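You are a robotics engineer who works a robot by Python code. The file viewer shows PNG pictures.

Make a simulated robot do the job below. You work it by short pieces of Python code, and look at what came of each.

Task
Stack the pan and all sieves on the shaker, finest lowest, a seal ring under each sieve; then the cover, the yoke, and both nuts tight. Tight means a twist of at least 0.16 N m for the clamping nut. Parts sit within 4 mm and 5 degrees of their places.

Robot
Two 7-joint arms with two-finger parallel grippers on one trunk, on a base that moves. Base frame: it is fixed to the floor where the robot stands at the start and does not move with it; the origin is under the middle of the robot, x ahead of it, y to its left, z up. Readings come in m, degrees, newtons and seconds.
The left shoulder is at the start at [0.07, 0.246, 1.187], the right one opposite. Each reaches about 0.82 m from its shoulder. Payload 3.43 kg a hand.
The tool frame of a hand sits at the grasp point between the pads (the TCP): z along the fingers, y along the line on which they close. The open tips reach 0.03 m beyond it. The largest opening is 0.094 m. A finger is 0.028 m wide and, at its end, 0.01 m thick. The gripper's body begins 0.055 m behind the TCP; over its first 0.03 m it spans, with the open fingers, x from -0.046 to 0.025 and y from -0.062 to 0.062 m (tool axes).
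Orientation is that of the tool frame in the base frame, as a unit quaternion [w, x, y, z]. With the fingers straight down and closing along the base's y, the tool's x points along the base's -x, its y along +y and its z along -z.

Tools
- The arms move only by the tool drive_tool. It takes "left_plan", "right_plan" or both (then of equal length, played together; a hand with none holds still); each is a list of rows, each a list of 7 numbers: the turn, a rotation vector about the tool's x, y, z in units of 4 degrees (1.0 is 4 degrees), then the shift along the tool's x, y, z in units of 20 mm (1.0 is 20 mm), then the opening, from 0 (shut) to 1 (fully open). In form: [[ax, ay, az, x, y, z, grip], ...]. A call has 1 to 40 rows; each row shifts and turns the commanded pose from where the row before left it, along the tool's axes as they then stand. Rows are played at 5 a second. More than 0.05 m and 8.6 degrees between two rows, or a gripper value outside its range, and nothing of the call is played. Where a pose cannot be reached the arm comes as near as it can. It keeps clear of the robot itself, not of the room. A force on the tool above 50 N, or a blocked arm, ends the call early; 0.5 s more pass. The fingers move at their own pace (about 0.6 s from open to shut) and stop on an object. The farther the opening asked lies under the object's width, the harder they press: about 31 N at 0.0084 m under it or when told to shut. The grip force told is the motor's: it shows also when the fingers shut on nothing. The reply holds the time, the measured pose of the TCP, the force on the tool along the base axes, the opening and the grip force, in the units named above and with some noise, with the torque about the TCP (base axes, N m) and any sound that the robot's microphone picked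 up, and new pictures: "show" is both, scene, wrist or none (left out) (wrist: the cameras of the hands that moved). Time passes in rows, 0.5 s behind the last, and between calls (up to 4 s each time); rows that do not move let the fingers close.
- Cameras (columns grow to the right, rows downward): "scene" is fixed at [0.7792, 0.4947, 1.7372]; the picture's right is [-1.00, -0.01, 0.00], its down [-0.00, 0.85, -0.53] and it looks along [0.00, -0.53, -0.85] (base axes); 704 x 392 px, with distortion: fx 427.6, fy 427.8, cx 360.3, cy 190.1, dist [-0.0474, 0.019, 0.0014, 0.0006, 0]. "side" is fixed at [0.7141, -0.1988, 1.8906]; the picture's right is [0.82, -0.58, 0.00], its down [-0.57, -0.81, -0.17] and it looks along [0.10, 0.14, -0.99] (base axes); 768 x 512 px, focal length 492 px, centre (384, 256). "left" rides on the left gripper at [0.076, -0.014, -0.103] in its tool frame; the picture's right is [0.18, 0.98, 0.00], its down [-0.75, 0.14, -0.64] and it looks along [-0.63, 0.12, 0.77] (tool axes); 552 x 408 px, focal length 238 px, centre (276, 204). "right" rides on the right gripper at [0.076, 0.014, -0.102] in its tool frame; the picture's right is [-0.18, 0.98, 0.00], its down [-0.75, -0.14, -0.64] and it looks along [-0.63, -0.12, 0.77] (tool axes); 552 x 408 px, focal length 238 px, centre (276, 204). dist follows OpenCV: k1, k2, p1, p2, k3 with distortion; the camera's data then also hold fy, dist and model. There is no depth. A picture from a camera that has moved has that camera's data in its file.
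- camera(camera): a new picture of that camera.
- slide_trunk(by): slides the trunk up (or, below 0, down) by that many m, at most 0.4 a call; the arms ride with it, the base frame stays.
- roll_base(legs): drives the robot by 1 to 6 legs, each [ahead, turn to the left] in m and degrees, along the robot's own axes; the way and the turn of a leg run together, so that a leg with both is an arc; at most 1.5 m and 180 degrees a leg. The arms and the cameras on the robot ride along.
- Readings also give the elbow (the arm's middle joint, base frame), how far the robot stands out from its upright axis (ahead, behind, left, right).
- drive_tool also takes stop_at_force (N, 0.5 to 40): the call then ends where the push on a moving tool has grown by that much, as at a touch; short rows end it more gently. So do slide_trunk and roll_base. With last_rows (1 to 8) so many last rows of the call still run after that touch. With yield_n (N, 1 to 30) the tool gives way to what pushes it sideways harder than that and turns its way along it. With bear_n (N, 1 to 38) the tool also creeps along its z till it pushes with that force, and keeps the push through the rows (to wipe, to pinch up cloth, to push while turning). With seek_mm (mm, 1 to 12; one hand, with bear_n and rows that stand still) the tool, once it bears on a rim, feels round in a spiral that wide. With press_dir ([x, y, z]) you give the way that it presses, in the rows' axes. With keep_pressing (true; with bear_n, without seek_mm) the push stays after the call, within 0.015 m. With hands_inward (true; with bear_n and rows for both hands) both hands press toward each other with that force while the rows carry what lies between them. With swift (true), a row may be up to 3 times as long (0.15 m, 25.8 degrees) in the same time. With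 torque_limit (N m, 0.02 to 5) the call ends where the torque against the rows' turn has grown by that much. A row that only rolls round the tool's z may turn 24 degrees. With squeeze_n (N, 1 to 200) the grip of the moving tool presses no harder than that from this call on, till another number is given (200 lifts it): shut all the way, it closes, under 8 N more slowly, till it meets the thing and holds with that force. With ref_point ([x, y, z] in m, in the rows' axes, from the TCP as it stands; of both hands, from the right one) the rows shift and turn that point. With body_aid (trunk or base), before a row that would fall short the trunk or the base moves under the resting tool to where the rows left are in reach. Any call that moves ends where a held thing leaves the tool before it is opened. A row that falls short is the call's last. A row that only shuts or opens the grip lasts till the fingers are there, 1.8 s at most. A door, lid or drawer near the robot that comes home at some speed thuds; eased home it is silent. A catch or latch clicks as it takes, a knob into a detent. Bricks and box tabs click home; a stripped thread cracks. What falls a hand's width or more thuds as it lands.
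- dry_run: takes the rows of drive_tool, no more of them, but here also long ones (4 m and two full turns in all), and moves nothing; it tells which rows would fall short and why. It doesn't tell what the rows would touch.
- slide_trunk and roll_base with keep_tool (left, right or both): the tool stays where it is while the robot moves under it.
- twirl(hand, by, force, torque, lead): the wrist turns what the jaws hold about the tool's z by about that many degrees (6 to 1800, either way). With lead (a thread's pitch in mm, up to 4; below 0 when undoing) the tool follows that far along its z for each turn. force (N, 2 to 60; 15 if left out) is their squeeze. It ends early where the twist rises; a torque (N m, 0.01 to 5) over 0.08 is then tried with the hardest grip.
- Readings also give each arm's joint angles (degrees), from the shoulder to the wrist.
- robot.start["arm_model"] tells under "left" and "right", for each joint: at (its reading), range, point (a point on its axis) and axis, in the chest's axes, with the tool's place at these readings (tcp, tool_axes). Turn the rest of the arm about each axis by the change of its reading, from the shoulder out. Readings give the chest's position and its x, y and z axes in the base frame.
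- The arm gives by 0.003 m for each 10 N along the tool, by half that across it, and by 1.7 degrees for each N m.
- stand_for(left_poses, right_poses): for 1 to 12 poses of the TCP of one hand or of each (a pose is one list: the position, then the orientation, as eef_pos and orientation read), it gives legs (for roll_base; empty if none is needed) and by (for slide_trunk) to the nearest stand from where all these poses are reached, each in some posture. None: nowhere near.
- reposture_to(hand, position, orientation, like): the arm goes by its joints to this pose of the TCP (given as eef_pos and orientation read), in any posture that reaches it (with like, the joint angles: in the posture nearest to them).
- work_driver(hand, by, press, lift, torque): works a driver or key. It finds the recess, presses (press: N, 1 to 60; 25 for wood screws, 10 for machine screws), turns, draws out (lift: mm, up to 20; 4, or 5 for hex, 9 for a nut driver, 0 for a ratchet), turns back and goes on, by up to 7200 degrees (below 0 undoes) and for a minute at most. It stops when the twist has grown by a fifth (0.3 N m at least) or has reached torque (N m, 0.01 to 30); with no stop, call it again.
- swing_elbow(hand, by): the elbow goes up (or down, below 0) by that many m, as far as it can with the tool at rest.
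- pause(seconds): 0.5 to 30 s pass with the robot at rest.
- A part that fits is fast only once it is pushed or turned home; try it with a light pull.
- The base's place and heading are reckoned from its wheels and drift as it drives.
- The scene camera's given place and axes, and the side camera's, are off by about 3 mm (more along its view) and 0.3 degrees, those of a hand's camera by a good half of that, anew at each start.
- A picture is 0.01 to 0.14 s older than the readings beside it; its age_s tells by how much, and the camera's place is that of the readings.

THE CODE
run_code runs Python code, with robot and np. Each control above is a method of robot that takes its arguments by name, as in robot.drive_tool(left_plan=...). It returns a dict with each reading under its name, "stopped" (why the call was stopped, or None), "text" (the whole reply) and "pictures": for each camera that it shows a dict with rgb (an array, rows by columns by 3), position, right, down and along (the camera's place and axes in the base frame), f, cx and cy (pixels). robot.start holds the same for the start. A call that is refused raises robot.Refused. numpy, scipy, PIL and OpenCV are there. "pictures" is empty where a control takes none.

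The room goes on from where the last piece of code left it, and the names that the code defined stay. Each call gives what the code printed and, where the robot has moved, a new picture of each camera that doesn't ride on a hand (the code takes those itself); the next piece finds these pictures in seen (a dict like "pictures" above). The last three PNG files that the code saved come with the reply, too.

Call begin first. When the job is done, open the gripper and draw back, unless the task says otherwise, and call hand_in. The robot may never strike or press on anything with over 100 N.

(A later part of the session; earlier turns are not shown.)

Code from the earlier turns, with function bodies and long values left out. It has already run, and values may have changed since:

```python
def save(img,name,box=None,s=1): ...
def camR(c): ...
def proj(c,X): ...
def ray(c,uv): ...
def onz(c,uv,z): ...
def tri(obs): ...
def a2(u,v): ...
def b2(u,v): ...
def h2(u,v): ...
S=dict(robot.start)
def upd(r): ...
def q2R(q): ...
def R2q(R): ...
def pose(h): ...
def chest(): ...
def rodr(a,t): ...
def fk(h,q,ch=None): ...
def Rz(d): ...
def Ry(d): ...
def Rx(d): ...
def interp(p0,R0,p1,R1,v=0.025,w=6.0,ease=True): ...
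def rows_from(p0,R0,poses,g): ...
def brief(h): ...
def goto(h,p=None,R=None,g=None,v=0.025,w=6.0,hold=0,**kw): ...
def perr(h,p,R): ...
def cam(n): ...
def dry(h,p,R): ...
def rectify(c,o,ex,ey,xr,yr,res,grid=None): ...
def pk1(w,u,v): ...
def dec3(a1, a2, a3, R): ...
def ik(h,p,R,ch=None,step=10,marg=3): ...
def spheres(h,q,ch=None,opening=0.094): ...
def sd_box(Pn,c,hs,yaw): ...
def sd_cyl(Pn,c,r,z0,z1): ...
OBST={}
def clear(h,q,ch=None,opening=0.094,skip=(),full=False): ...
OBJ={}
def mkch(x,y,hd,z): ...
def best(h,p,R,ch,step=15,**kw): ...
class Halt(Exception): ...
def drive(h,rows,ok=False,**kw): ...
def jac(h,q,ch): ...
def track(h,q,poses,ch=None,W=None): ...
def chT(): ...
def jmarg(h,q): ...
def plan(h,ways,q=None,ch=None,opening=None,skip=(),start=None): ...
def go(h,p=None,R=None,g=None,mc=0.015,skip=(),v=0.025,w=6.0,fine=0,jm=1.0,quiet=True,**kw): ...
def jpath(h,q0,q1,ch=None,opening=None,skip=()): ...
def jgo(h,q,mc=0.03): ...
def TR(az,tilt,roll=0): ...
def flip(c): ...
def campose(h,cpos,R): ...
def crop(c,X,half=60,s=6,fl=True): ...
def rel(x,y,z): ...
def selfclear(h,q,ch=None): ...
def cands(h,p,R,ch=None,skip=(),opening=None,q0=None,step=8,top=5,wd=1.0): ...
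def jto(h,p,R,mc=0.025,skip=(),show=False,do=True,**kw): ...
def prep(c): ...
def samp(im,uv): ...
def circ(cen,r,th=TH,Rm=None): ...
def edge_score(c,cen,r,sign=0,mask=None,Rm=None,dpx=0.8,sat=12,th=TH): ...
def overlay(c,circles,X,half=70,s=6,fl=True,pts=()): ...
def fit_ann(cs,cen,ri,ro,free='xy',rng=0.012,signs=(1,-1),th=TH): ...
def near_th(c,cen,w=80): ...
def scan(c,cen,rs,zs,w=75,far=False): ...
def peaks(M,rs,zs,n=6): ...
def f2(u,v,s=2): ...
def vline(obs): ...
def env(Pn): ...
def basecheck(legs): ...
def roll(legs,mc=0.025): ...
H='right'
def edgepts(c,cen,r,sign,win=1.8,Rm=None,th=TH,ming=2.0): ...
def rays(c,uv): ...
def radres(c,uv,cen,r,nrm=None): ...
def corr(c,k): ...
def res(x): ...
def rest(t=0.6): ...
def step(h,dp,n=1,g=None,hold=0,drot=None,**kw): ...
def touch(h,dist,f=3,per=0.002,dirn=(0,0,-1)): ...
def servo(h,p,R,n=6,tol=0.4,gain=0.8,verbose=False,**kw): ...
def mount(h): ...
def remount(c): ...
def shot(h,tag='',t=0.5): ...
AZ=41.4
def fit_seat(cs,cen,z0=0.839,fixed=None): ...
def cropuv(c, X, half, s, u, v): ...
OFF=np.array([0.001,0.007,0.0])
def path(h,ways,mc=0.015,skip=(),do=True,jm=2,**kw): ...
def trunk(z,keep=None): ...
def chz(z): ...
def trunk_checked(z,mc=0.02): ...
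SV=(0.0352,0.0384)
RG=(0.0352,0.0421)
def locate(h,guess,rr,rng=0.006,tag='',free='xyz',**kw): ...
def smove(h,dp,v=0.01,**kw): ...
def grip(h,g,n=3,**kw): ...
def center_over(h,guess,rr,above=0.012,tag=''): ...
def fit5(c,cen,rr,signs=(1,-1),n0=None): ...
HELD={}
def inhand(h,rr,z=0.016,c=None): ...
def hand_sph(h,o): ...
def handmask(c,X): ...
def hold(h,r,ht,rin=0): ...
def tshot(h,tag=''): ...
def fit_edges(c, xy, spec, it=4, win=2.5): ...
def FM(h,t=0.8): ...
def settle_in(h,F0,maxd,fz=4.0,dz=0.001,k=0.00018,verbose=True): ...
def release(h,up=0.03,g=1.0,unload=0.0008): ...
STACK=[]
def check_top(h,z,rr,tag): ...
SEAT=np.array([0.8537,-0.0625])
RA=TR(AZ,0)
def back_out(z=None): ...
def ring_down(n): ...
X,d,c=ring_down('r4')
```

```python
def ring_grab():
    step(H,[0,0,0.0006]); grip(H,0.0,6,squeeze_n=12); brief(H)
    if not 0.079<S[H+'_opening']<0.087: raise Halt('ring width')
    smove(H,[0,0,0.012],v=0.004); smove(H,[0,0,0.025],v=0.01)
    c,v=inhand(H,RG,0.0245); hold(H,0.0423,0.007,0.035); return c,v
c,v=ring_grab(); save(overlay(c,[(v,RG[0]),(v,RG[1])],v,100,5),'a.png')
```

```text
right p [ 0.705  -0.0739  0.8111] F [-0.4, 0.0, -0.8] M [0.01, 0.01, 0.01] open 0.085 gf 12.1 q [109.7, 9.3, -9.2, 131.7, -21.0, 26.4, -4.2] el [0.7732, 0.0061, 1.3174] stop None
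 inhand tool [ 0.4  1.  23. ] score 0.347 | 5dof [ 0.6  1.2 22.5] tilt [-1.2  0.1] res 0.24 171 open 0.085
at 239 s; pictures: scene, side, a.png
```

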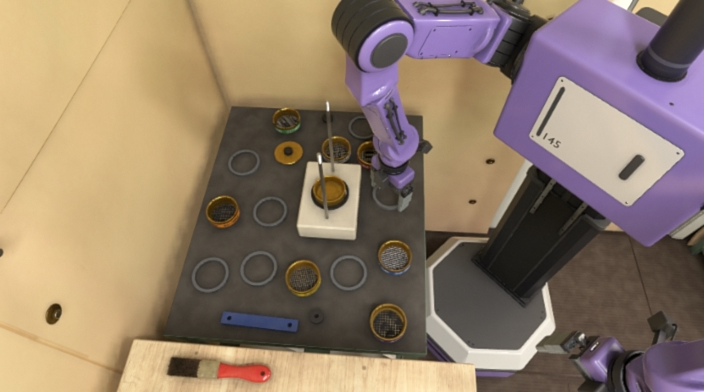

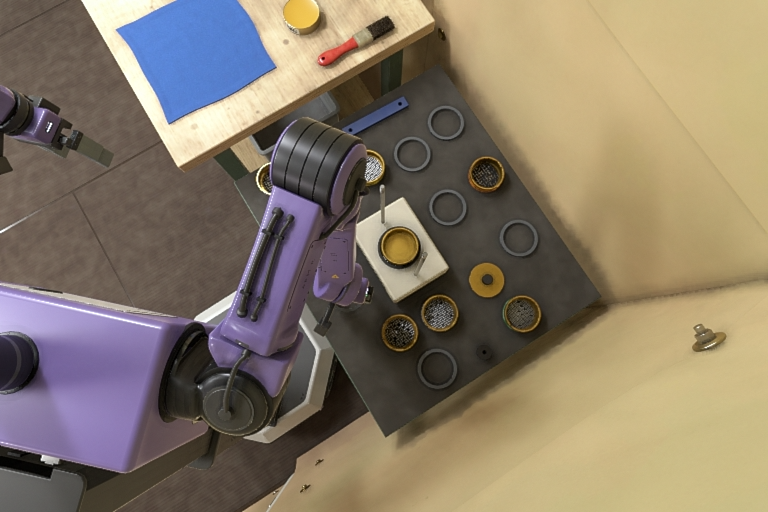

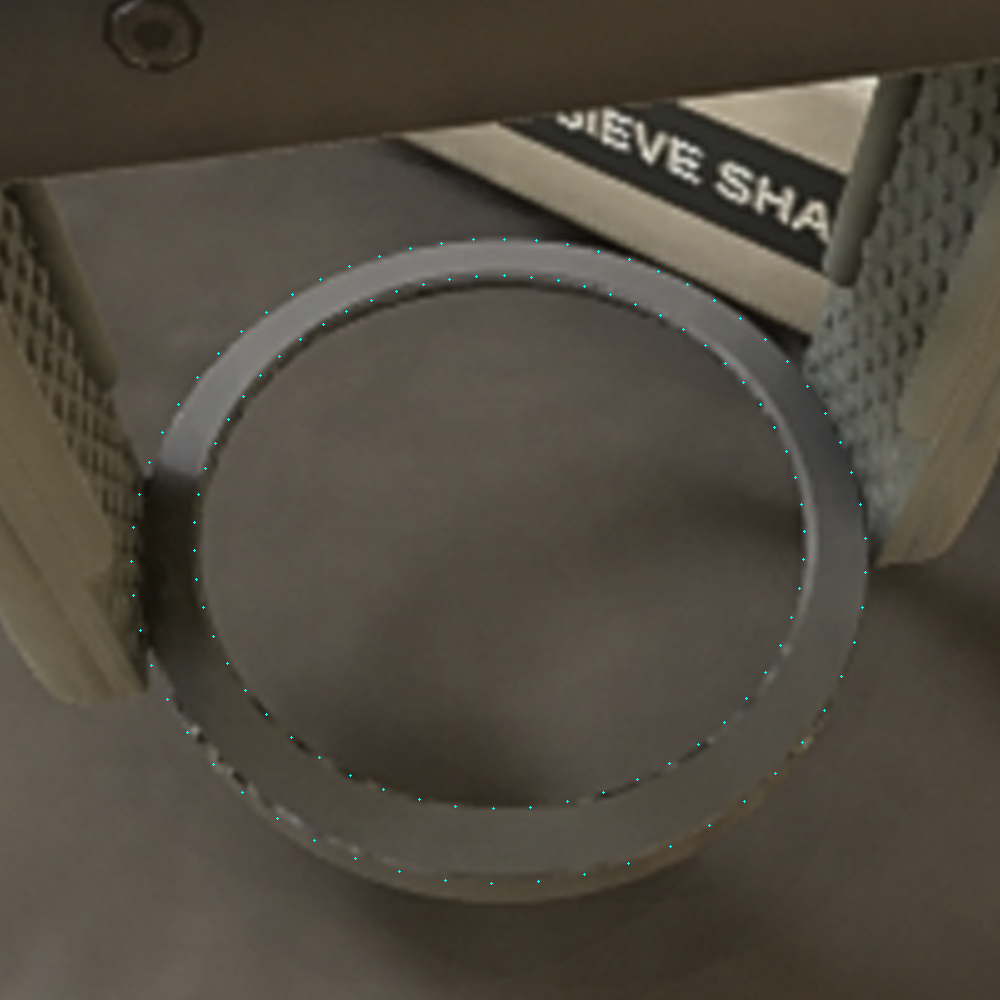

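```python
HELD['t']=np.array([0.0002,0.0005,0.0242])
def aim(top,rr,tag,rng=0.003,free='xyz'):
    c=tshot(H,tag); v,s,n=fit_ann([c],np.r_[SEAT,top],rr[0],rr[1],free,rng); p,R=c['pose']; hc=p+R@HELD['t']
    e=v[:2]-hc[:2]; gap=hc[2]-HELD['ht']-v[2]
    print(' aim',tag,v[:3],'score',s,n,'err',np.round(e*1000,1),'gap %.1f'%(gap*1000)); return v[:3],e,gap,s,c
def enter(top,gap=0.03):
    z=top+gap+HELD['t'][2]+HELD['ht']; tp=np.r_[SEAT,0]-RA@HELD['t']; tp[2]=z
    go(H,[0.785,-0.063,z],RA,mc=0.01,v=0.02); go(H,tp,RA,mc=0.006,v=0.008)
path(H,[([0.715,-0.07,0.875],RA),([0.75,-0.065,0.905],RA)],mc=0.012)
enter(0.864)
X,e,gap,s,c=aim(0.864,SV,'pan'); t0=HELD['t'].copy(); inhand(H,RG,0.0242,c=dict(c,held=None)); t1=HELD['t'].copy(); HELD['t']=t0
p,R=c['pose']; save(overlay(c,[(X,SV[0]),(X,SV[1]),(p+R@t0,RG[0]),(p+R@t0,RG[1])],X+[0,0,0.02],100,5),'a.png')
```

```text
path (0.0212, 'tip', 'shaker') jm 3 err 0.0000 [136.  13. -16. 139. -22.   6.  -1.]
 aim pan [ 0.8536 -0.0617  0.8646] score 0.352 149 err [ 1.2 -2.9] gap 27.4
 inhand tool [-2.5  1.  25.2] score 0.163 | 5dof [-1.   0.9 22.9] tilt [-1.   1.8] res 0.20 89 open 0.085
at 247 s; pictures: scene, side, a.png
```

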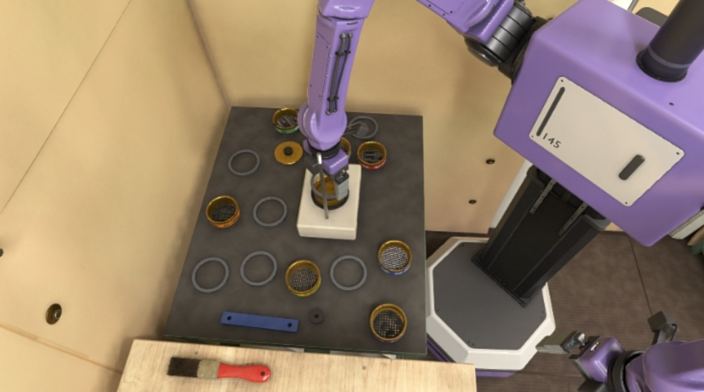

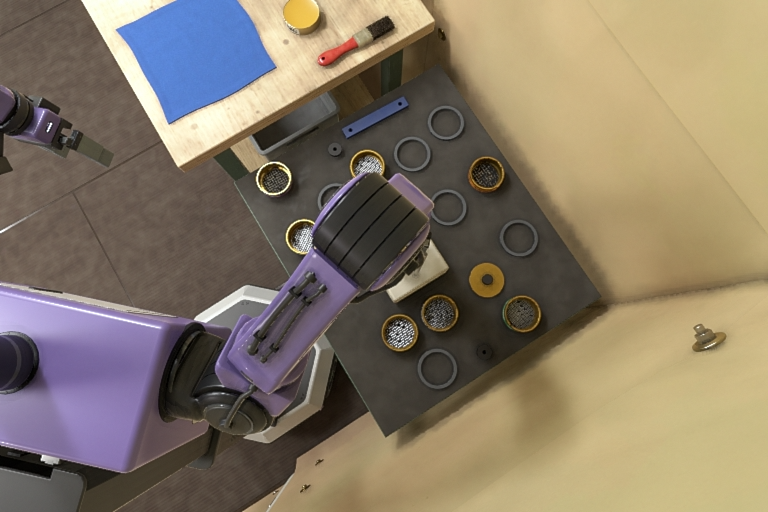

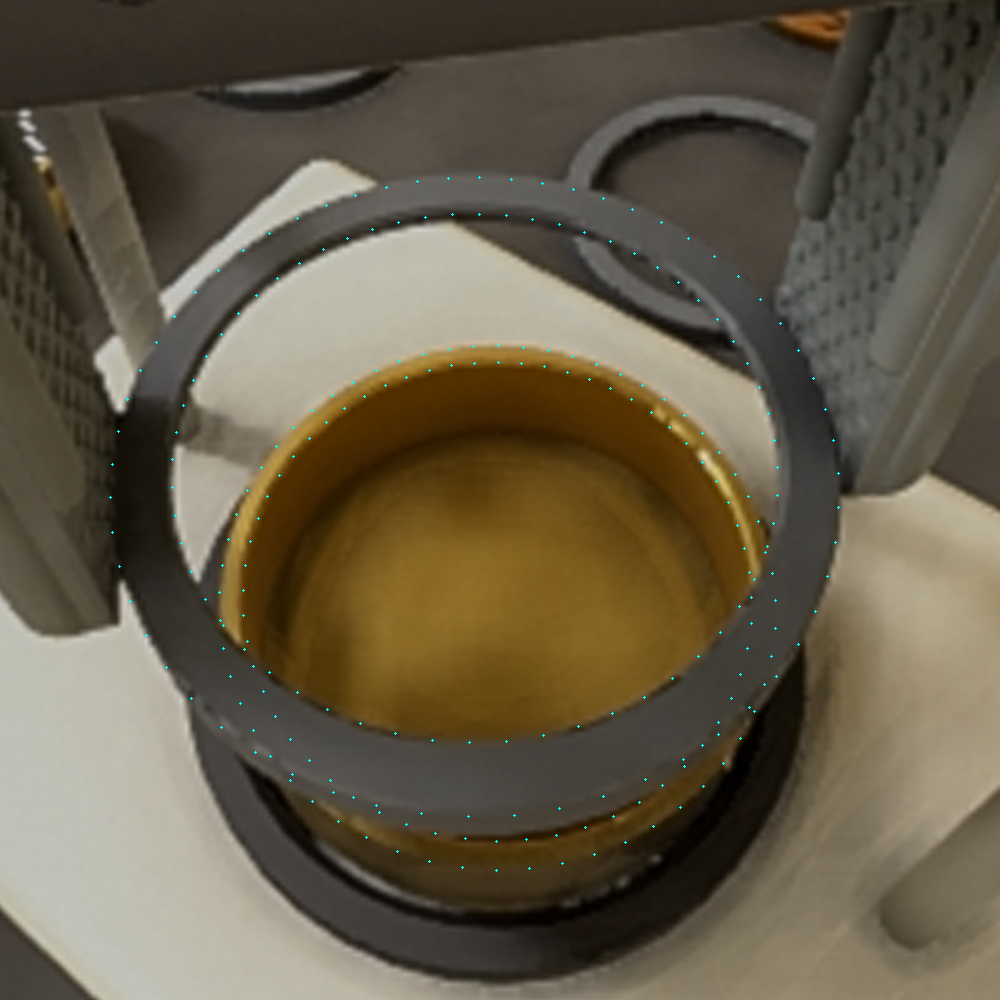

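```python
def aim(top,rr,tag,rng=0.003,free='xyz',signs=(1,0),guess=None):
    c=tshot(H,tag); g=np.r_[SEAT,top] if guess is None else guess
    v,s,n=fit_ann([c],g,rr[0],rr[1],free,rng,signs=signs); p,R=c['pose']; hc=p+R@HELD['t']
    e=v[:2]-hc[:2]; gap=hc[2]-HELD['ht']-v[2]
    print(' aim',tag,v[:3],'score',s,n,'err',np.round(e*1000,1),'gap %.1f'%(gap*1000)); return v[:3],e,gap,s,c
smove(H,np.r_[e,-0.010],v=0.004)
X,e,gap,s,c=aim(0.864,SV,'pan'); smove(H,np.r_[e,-(gap-0.009)],v=0.004)
X,e,gap,s,c=aim(0.864,SV,'pan',rng=0); p,R=c['pose']; t0=HELD['t']
save(overlay(c,[(X,SV[0]),(X,SV[1]),(p+R@t0,RG[0]),(p+R@t0,RG[1])],X+[0,0,0.01],100,5),'a.png')
```

```text
aim pan [ 0.853  -0.063   0.8661] score 0.587 124 err [-1.2  0.3] gap 16.7
 aim pan [ 0.8536 -0.0611  0.864 ] score 0.563 111 err [1.  0.5] gap 10.0
at 249 s; pictures: scene, side, a.png
```

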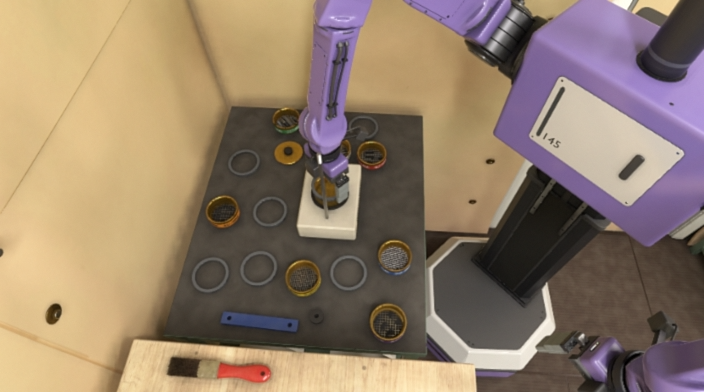

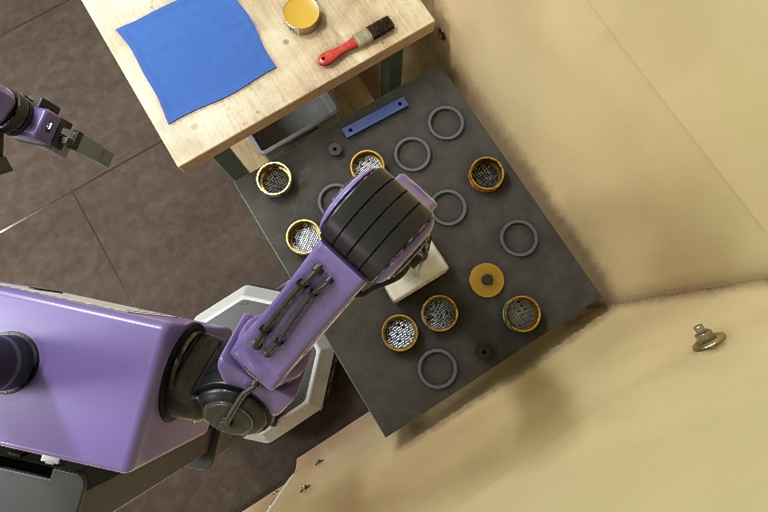

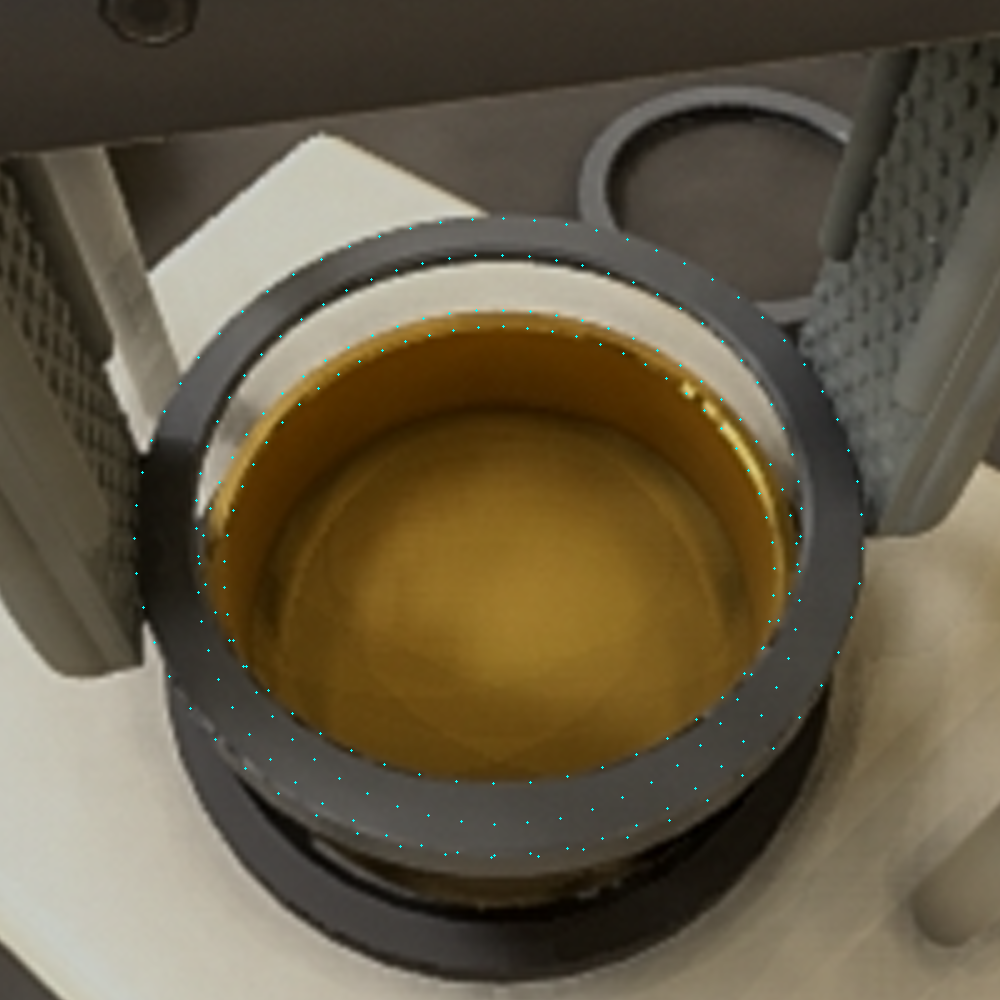

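```python
F0,M0=FM(H,1.5); smove(H,np.r_[0.6*e,-(gap-0.002)],v=0.003,stop_at_force=3); print(pose(H)[0],F0)
tot,F=settle_in(H,F0,0.012,fz=3.0)
c=tshot(H,'ring'); p,R=c['pose']; print('ring top',p+R@HELD['t']); save(overlay(c,[(p+R@t0,RG[0]),(p+R@t0,RG[1])],p+R@t0,100,5),'a.png')
```

```text
[ 0.8548 -0.0632  0.8977] [-0.5 -0.8  0.5]
   [ 0.855  -0.0631  0.8974] [ 0.  0. -1.] [ 0.3  1.5 -0.6] [0.01, 0.01, -0.03]
   [ 0.8546 -0.0639  0.8956] [ 0.1  0.3 -2. ] [1.4 1.3 0.3] [0.01, 0.0, -0.01]
   [ 0.8545 -0.0619  0.8948] [ 0.3  0.5 -3. ] [ 1.   1.7 -1.3] [0.01, 0.0, 0.0]
   [ 0.8544 -0.062   0.8947] [ 0.5  0.8 -4. ] [0.2 0.4 0.4] [-0.01, -0.02, 0.0]
   [ 0.854  -0.0616  0.8926] [ 0.5  0.8 -5. ] [ 0.8  1.5 -0.8] [0.0, 0.03, 0.01]
   [ 0.854  -0.0617  0.8926] [ 0.6  1.1 -6. ] [0.6 1.1 1.3] [0.0, -0.02, -0.02]
   [ 0.8556 -0.0611  0.8905] [ 0.7  1.3 -7. ] [ 0.   1.4 -0.6] [-0.01, 0.05, -0.02]
   [ 0.8552 -0.061   0.8897] [ 0.7  1.5 -8. ] [0.5 1.  0.6] [-0.03, -0.04, -0.04]
   [ 0.8552 -0.061   0.8897] [ 0.7  1.5 -9. ] [-0.5  1.1  0.8] [-0.03, 0.01, 0.03]
   [ 0.8551 -0.061   0.8896] [  0.6   1.7 -10. ] [2.5 0.1 5.7] [-0.05, -0.02, 0.01]
ring top [ 0.8546 -0.0606  0.8654]
at 262 s; pictures: scene, side, a.png
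```

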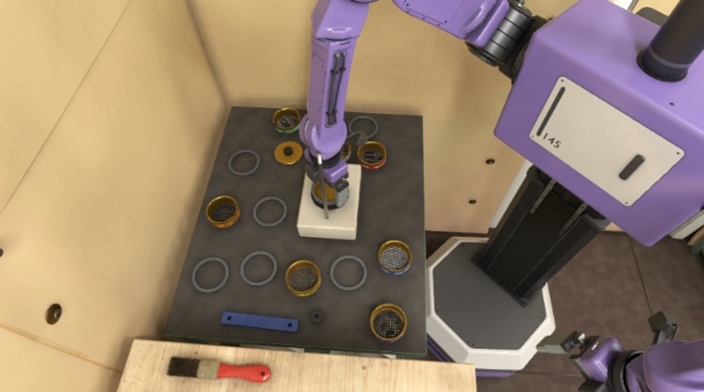

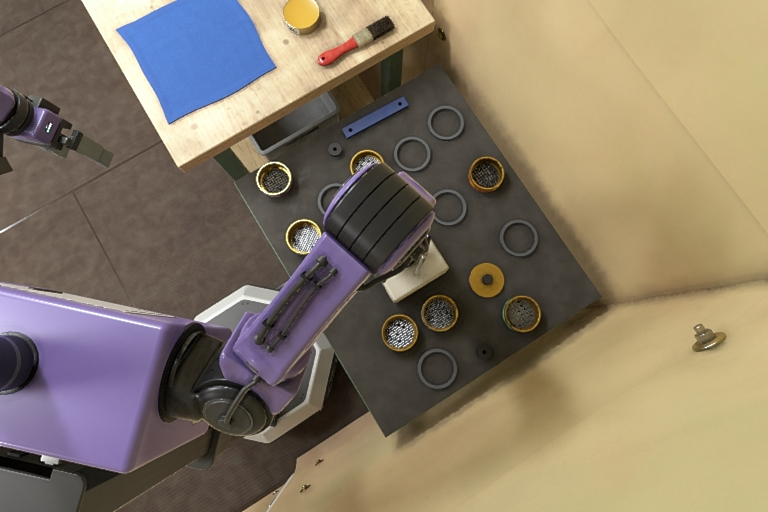

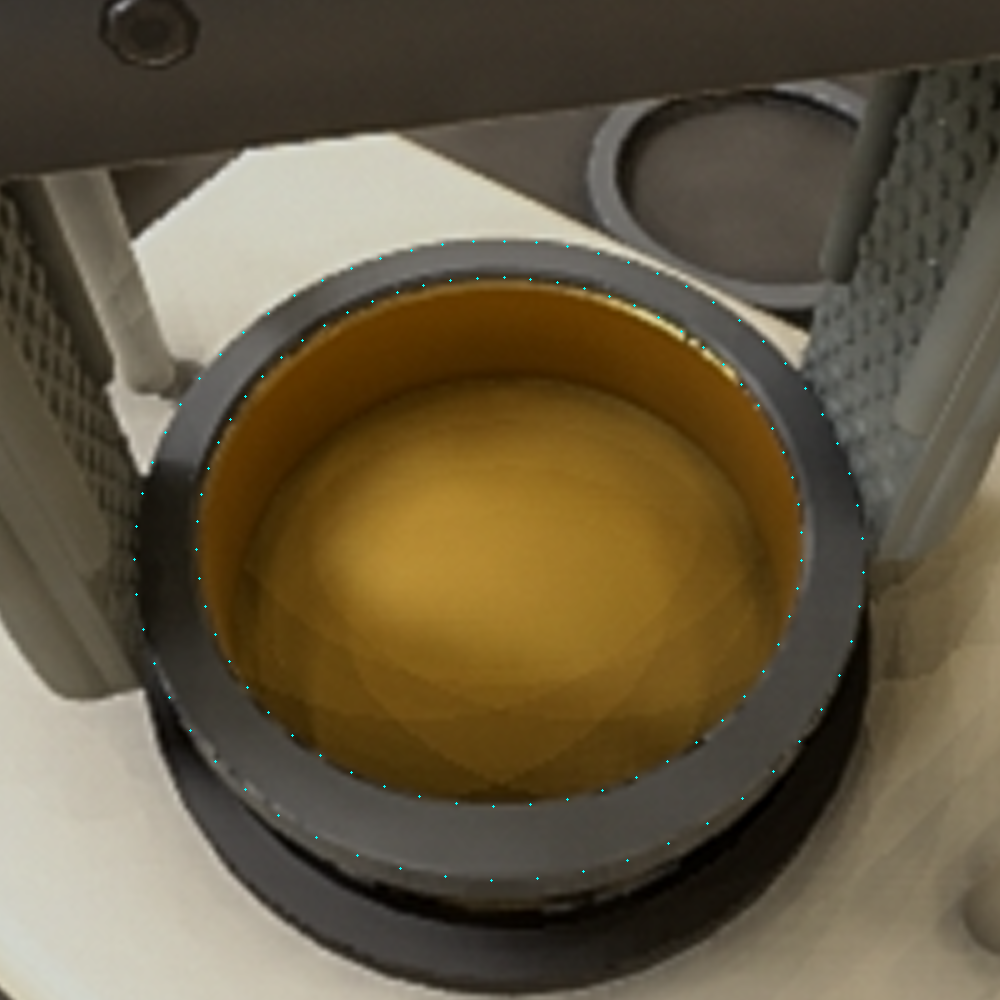

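```python
def settle_in(h,F0,maxd,fz=4.0,dz=0.001,k=0.00016,verbose=True):
    tot=np.zeros(3); F=np.zeros(3); log=[]
    while -tot[2]<maxd:
        lat=F[:2]*k*(np.linalg.norm(F[:2])>1.8); lat=np.clip(lat,-0.0008,0.0008)
        d=np.r_[lat,-dz if (F[2]<1.8 and np.linalg.norm(F[:2])<5) else -dz*0.4]
        step(h,d,1,hold=2); tot+=d; F=np.array(S[h+'_contact_force'])-F0
        log.append('z%.4f %s F%s'%(pose(h)[0][2],np.round(tot*1000,1),np.round(F,1)))
        if (F[2]>fz and np.linalg.norm(F[:2])<0.8*F[2]) or np.linalg.norm(F)>10: break
    if verbose: print('\n'.join('   '+l for l in log),S[h+'_moment'])
    return tot,F
def check_top(h,z,rr,tag,signs=(1,0)):
    X,d,s,c=locate(h,np.r_[SEAT,z],rr,0.003,tag,signs=signs); x,m,n=fit5(c,X,rr,signs); print('  5dof',x[:3],'tilt',np.round(np.degrees(x[3:]),1),'res %.2f'%m,n)
    STACK.append((tag,X)); OBST['stack']=(SEAT+OFF[:2],0.0425,0.84,X[2]); return X,c
release(H,0.022,unload=0.001); X,c=check_top(H,0.8655,RG,'ring1',(0,0)); save(overlay(c,[(X,RG[0]),(X,RG[1])],X,100,5),'a.png')
back_out(0.93)
path(H,[([0.76,-0.16,0.905],TR(15,0)),([0.79,-0.26,0.90],TR(-10,0)),([0.90,-0.29,0.89],TR(-15,10)),([0.955,-0.31,0.865],TR(-15,35))],mc=0.012)
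c=shot(H,'green'); save(crop(c,OBJ['green']-OFF-[0,0,0.012],70,6),'b.png'); brief(H)
```

```text
locate ring1 [ 0.8537 -0.0606  0.8662] rel [ -0.6   0.9 -44.4] score 0.54 240
  5dof [ 0.8535 -0.0605  0.8662] tilt [-0.7 -0.6] res 0.18 205
path (0.0206, 'fing', 'rodR') jm 4 err 0.0000 [137.  54. -43. 109. -20.  33.  -3.]
right p [ 0.954  -0.3105  0.8658] F [-0.7, 0.6, 0.2] M [0.02, 0.03, 0.0] open 0.0941 gf 0.0 q [136.6, 53.2, -43.3, 109.2, -21.0, 33.5, -1.5] el [0.7903, -0.2407, 1.3501] stop None
at 276 s; pictures: scene, side, a.png, b.png
```

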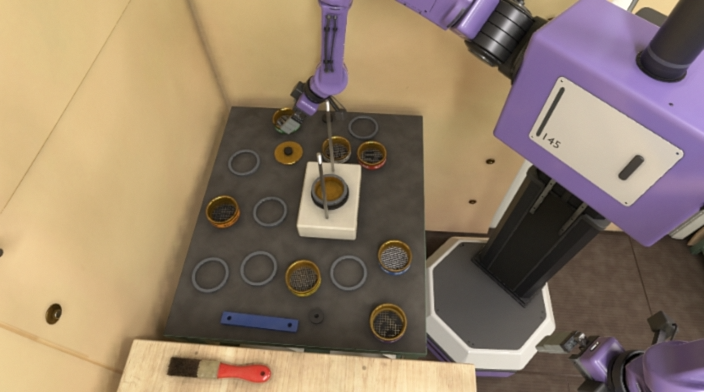

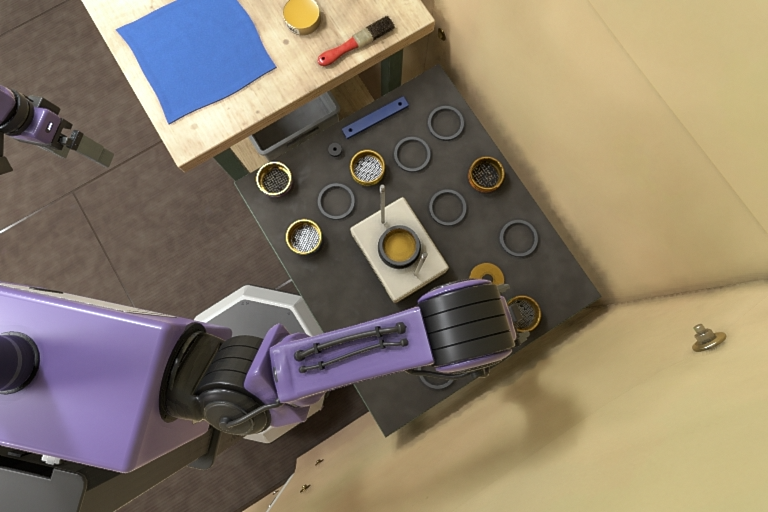

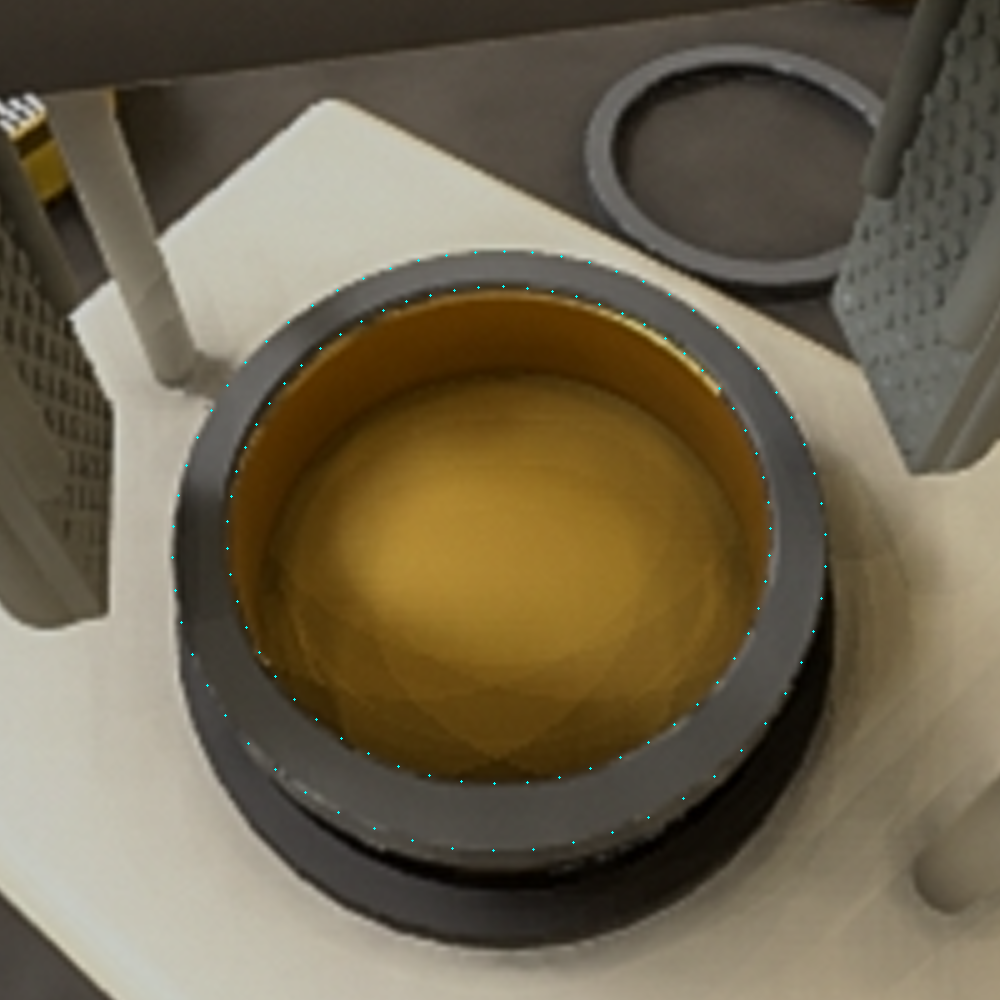

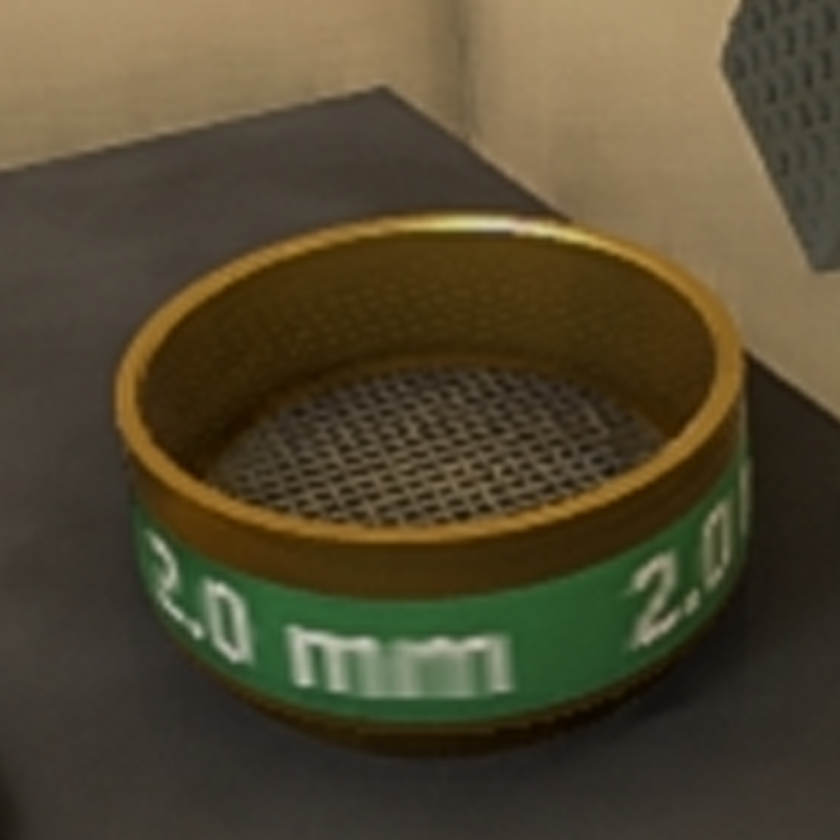

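```python
def sieve_pick(n):
    g=np.r_[OBJ[n][:2]-OFF[:2],0.8105]
    X,d,c=center_over(H,g,SV,tag=n); OBST.pop(n,None)
    smove(H,d+[0,0,0.03-0.014],v=0.005,stop_at_force=5)
    X,d,s,c=locate(H,X,SV,0.002,n); tpre=d@c['pose'][1]
    if abs(tpre[1])>0.003 or abs(tpre[0])>0.003: raise Halt('off centre')
    grip(H,0.0,6,squeeze_n=20); brief(H)
    if not 0.073<S[H+'_opening']<0.080: raise Halt('sieve width')
    smove(H,[0,0,0.016],v=0.004); smove(H,[0,0,0.03],v=0.01)
    c,v=inhand(H,SV,tpre[2]); print(' pre',np.round(tpre*1000,1))
    if np.abs(HELD['t']-tpre)[[0,2]].max()<0.0025: HELD['t']=np.array([(tpre[0]*2+HELD['t'][0])/3,0.0005,(tpre[2]*2+HELD['t'][2])/3])
    else: hold(H,0.0385,0.031); raise Halt('moved in hand')
    hold(H,0.0385,0.031); return c,v
path(H,[([0.955,-0.31,0.885],TR(-15,20)),([0.994,-0.333,0.865],TR(-15,0))],mc=0.012)
c,v=sieve_pick('green'); save(overlay(c,[(v,SV[0]),(v,SV[1])],v,100,5),'a.png')
```

```text
path (0.0246, 'tip', 'green') jm 22 err 0.0000 [139.  66. -34.  75. -11. -41.  17.]
 locate green [ 0.9913 -0.3352  0.8108] rel [ -3.1  -2.4 -53.9] score 0.615 240
 locate green [ 0.9913 -0.3344  0.8112] rel [ -0.5  -0.4 -42.3] score 0.6 240
 locate green [ 0.9911 -0.3345  0.81  ] rel [  0.5  -0.3 -16.1] score 0.575 240
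right p [ 0.9909 -0.3343  0.8259] F [0.2, 0.0, 0.1] M [0.01, -0.02, -0.01] open 0.0763 gf 17.6 q [126.3, 71.0, -20.8, 69.9, -14.1, -39.7, 16.7] el [0.7878, -0.2953, 1.2781] stop None
 inhand tool [-0.5  0.5 16. ] score 0.431 | 5dof [-0.5  0.5 16.1] tilt [-0.3 -0.3] res 0.17 197 open 0.0763
 pre [-0.6 -0.3 16.1]
at 289 s; pictures: scene, side, a.png
```

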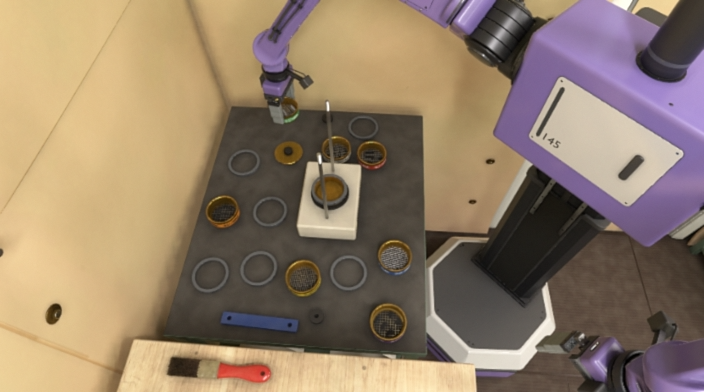

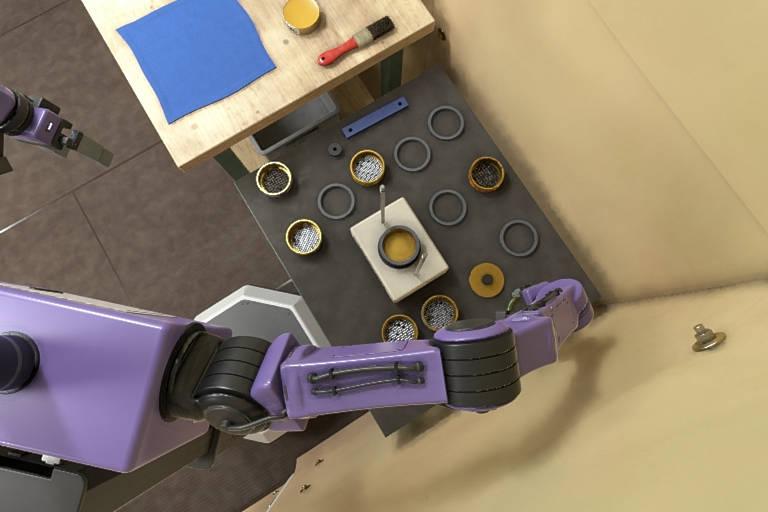

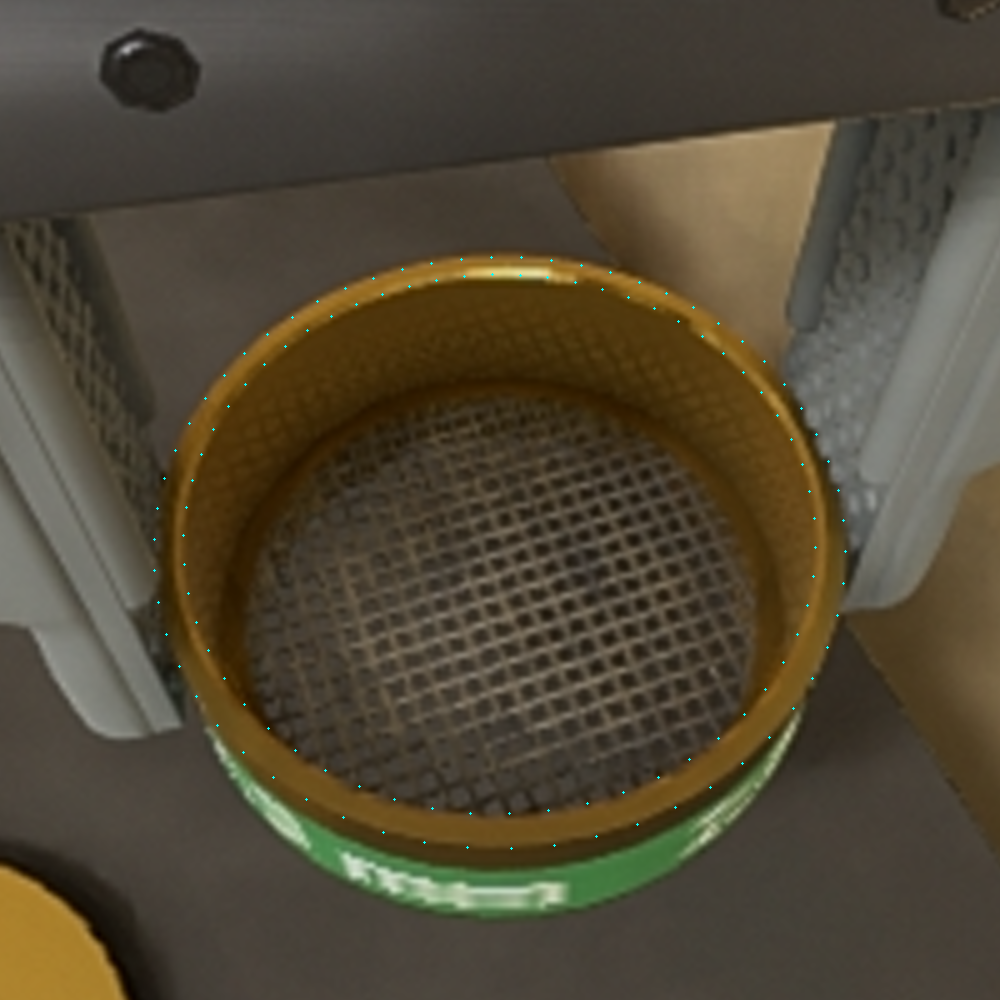

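```python
def aim_ring(top,tag='ring'):
    c=tshot(H,tag); tn=near_th(c,np.r_[SEAT,0],100)
    v,s,n=fit_ann([c],np.r_[SEAT,top],RG[0],RG[0]+1e-5,'xy',0.0045,signs=(0,0),th=tn)
    x,m,n=fit_edges(c,v[:2],[(top,RG[0],0,tn)],win=1.6); p,R=c['pose']; hc=p+R@HELD['t']; e=x-hc[:2]; gap=hc[2]-HELD['ht']-top
    print(' aim',x,'res %.2f'%m,n,'err',np.round(e*1000,1),'gap %.1f'%(gap*1000)); return np.r_[x,top],e,gap,c
path(H,[([0.97,-0.30,0.905],TR(-10,0)),([0.79,-0.25,0.92],TR(0,0)),([0.765,-0.16,0.925],TR(15,0))],v=0.02)
TOP=0.866; enter(TOP,0.036)
X,e,gap,c=aim_ring(TOP); save(overlay(c,[(X,RG[0])],X+[0,0,0.02],100,5),'a.png')
smove(H,np.r_[e,-(gap-0.022)],v=0.004)
X,e,gap,c=aim_ring(TOP); save(overlay(c,[(X,RG[0])],X+[0,0,0.02],100,5),'b.png')
```

```text
path (0.0324, 'wrist', 'rodR') jm 3 err 0.0000 [149.  27. -38. 141. -20.   2.   1.]
 aim [ 0.8537 -0.0619] res 0.13 25 err [0.1 1.7] gap 35.5
Traceback (most recent call last):
  File "code55", line 11, in <module>
    X,e,gap,c=aim_ring(TOP); save(overlay(c,[(X,RG[0])],X+[0,0,0.02],100,5),'b.png')
              ~~~~~~~~^^^^^
  File "code55", line 5, in aim_ring
    x,m,n=fit_edges(c,v[:2],[(top,RG[0],0,tn)],win=1.6); p,R=c['pose']; hc=p+R@HELD['t']; e=x-hc[:2]; gap=hc[2]-HELD['ht']-top
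          ~~~~~~~~~^^^^^^^^^^^^^^^^^^^^^^^^^^^^^^^^^^^^
  File "code42", line 8, in fit_edges
    o=least_squares(f,x,loss='soft_l1',f_scale=0.25,x_scale=0.001); x=o.x
  File "code42", line 7, in <lambda>
    f=lambda x: np.concatenate([radres(c,e,np.r_[x,z],r) for e,z,r in E if len(e)])*1000
                ~~~~~~~~~~~~~~^^^^^^^^^^^^^^^^^^^^^^^^^^^^^^^^^^^^^^^^^^^^^^^^^^^^^
ValueError: need at least one array to concatenate
at 302 s; pictures: scene, side, a.png
```

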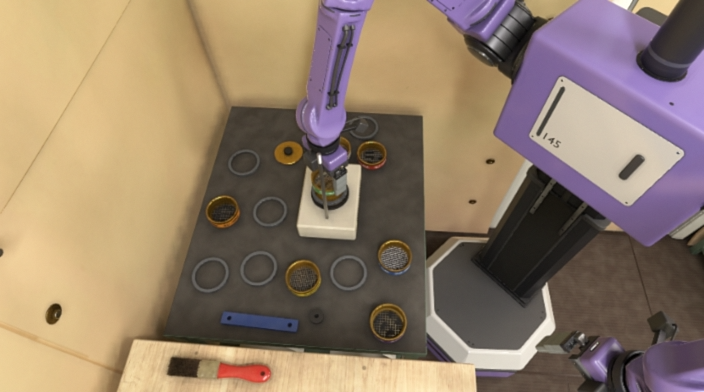

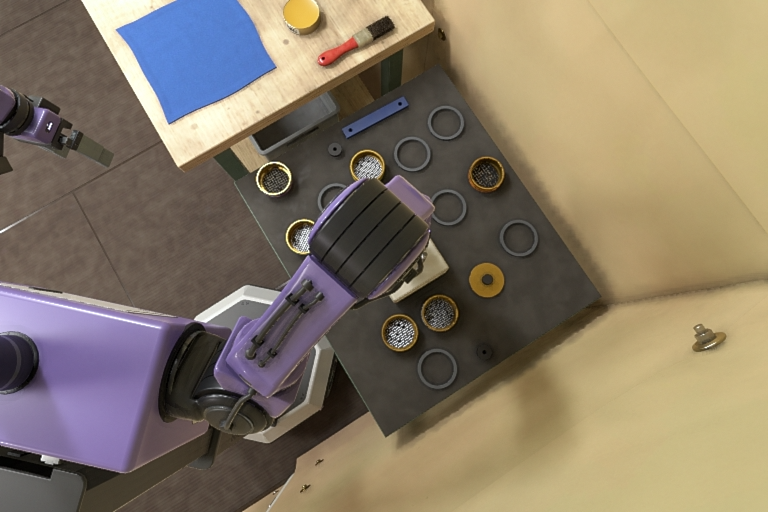

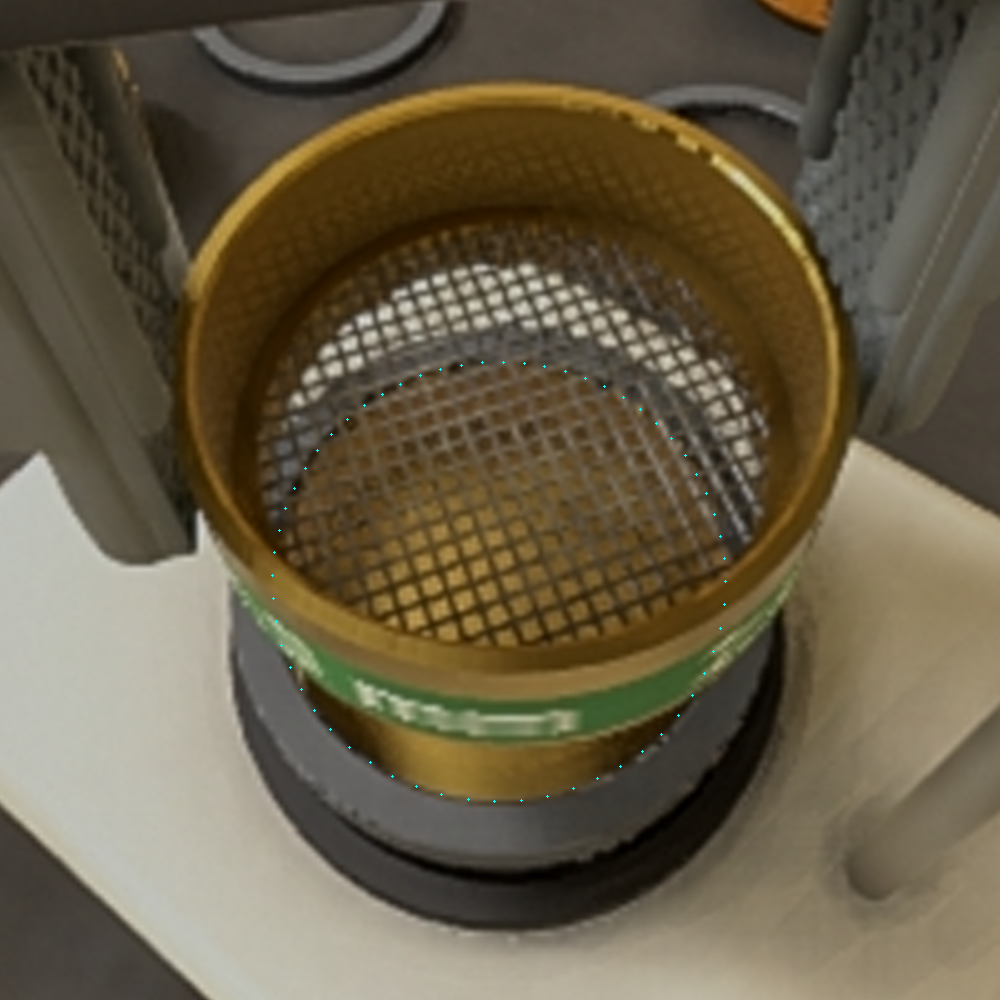

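```python
def tshot(h,tag=''):
    c=shot(h,tag)
    if HELD.get('h')==h: c['held']=(HELD['t'].copy(),HELD['r']-0.0003,min(HELD['ht'],0.023),HELD['rin'])
    return c
X,e,gap,c=aim_ring(TOP); save(overlay(c,[(X,RG[0])],X+[0,0,0.02],100,5),'a.png')
if np.abs(e).max()>0.002: raise Halt('check')
smove(H,np.r_[e,-(gap-0.002)],v=0.003,stop_at_force=3); print(pose(H)[0])
tot,F=settle_in(H,np.array([0,0,-0.5]),0.014,fz=3.5)
c=tshot(H,'sv'); p,R=c['pose']; print('sieve top',p+R@HELD['t']); save(crop(c,p+R@HELD['t'],100,5),'b.png')
```

```text
aim [ 0.8537 -0.0612] res 0.19 25 err [-0.   0.2] gap 24.7
[ 0.8546 -0.0611  0.9129]
   z0.9124 [ 0.  0. -1.] F[-0.5  0.1 -0.2]
   z0.9119 [ 0.  0. -2.] F[ 0.2  0.5 -0.3]
   z0.9116 [ 0.  0. -3.] F[-0.8  0.4  0.6]
   z0.9080 [ 0.  0. -4.] F[0.8 0.1 0.6]
   z0.9090 [ 0.  0. -5.] F[ 0.2  0.  -0.2]
   z0.9087 [ 0.  0. -6.] F[-0.6 -0.5 -0.6]
   z0.9073 [ 0.  0. -7.] F[-0.7 -0.6 -0.2]
   z0.9072 [ 0.  0. -8.] F[-0.3 -0.8  3.3]
   z0.9072 [ 0.   0.  -8.4] F[-0.1  0.9  3.7] [0.09, 0.05, 0.0]
sieve top [ 0.8541 -0.0629  0.8911]
at 312 s; pictures: scene, side, a.png, b.png
```

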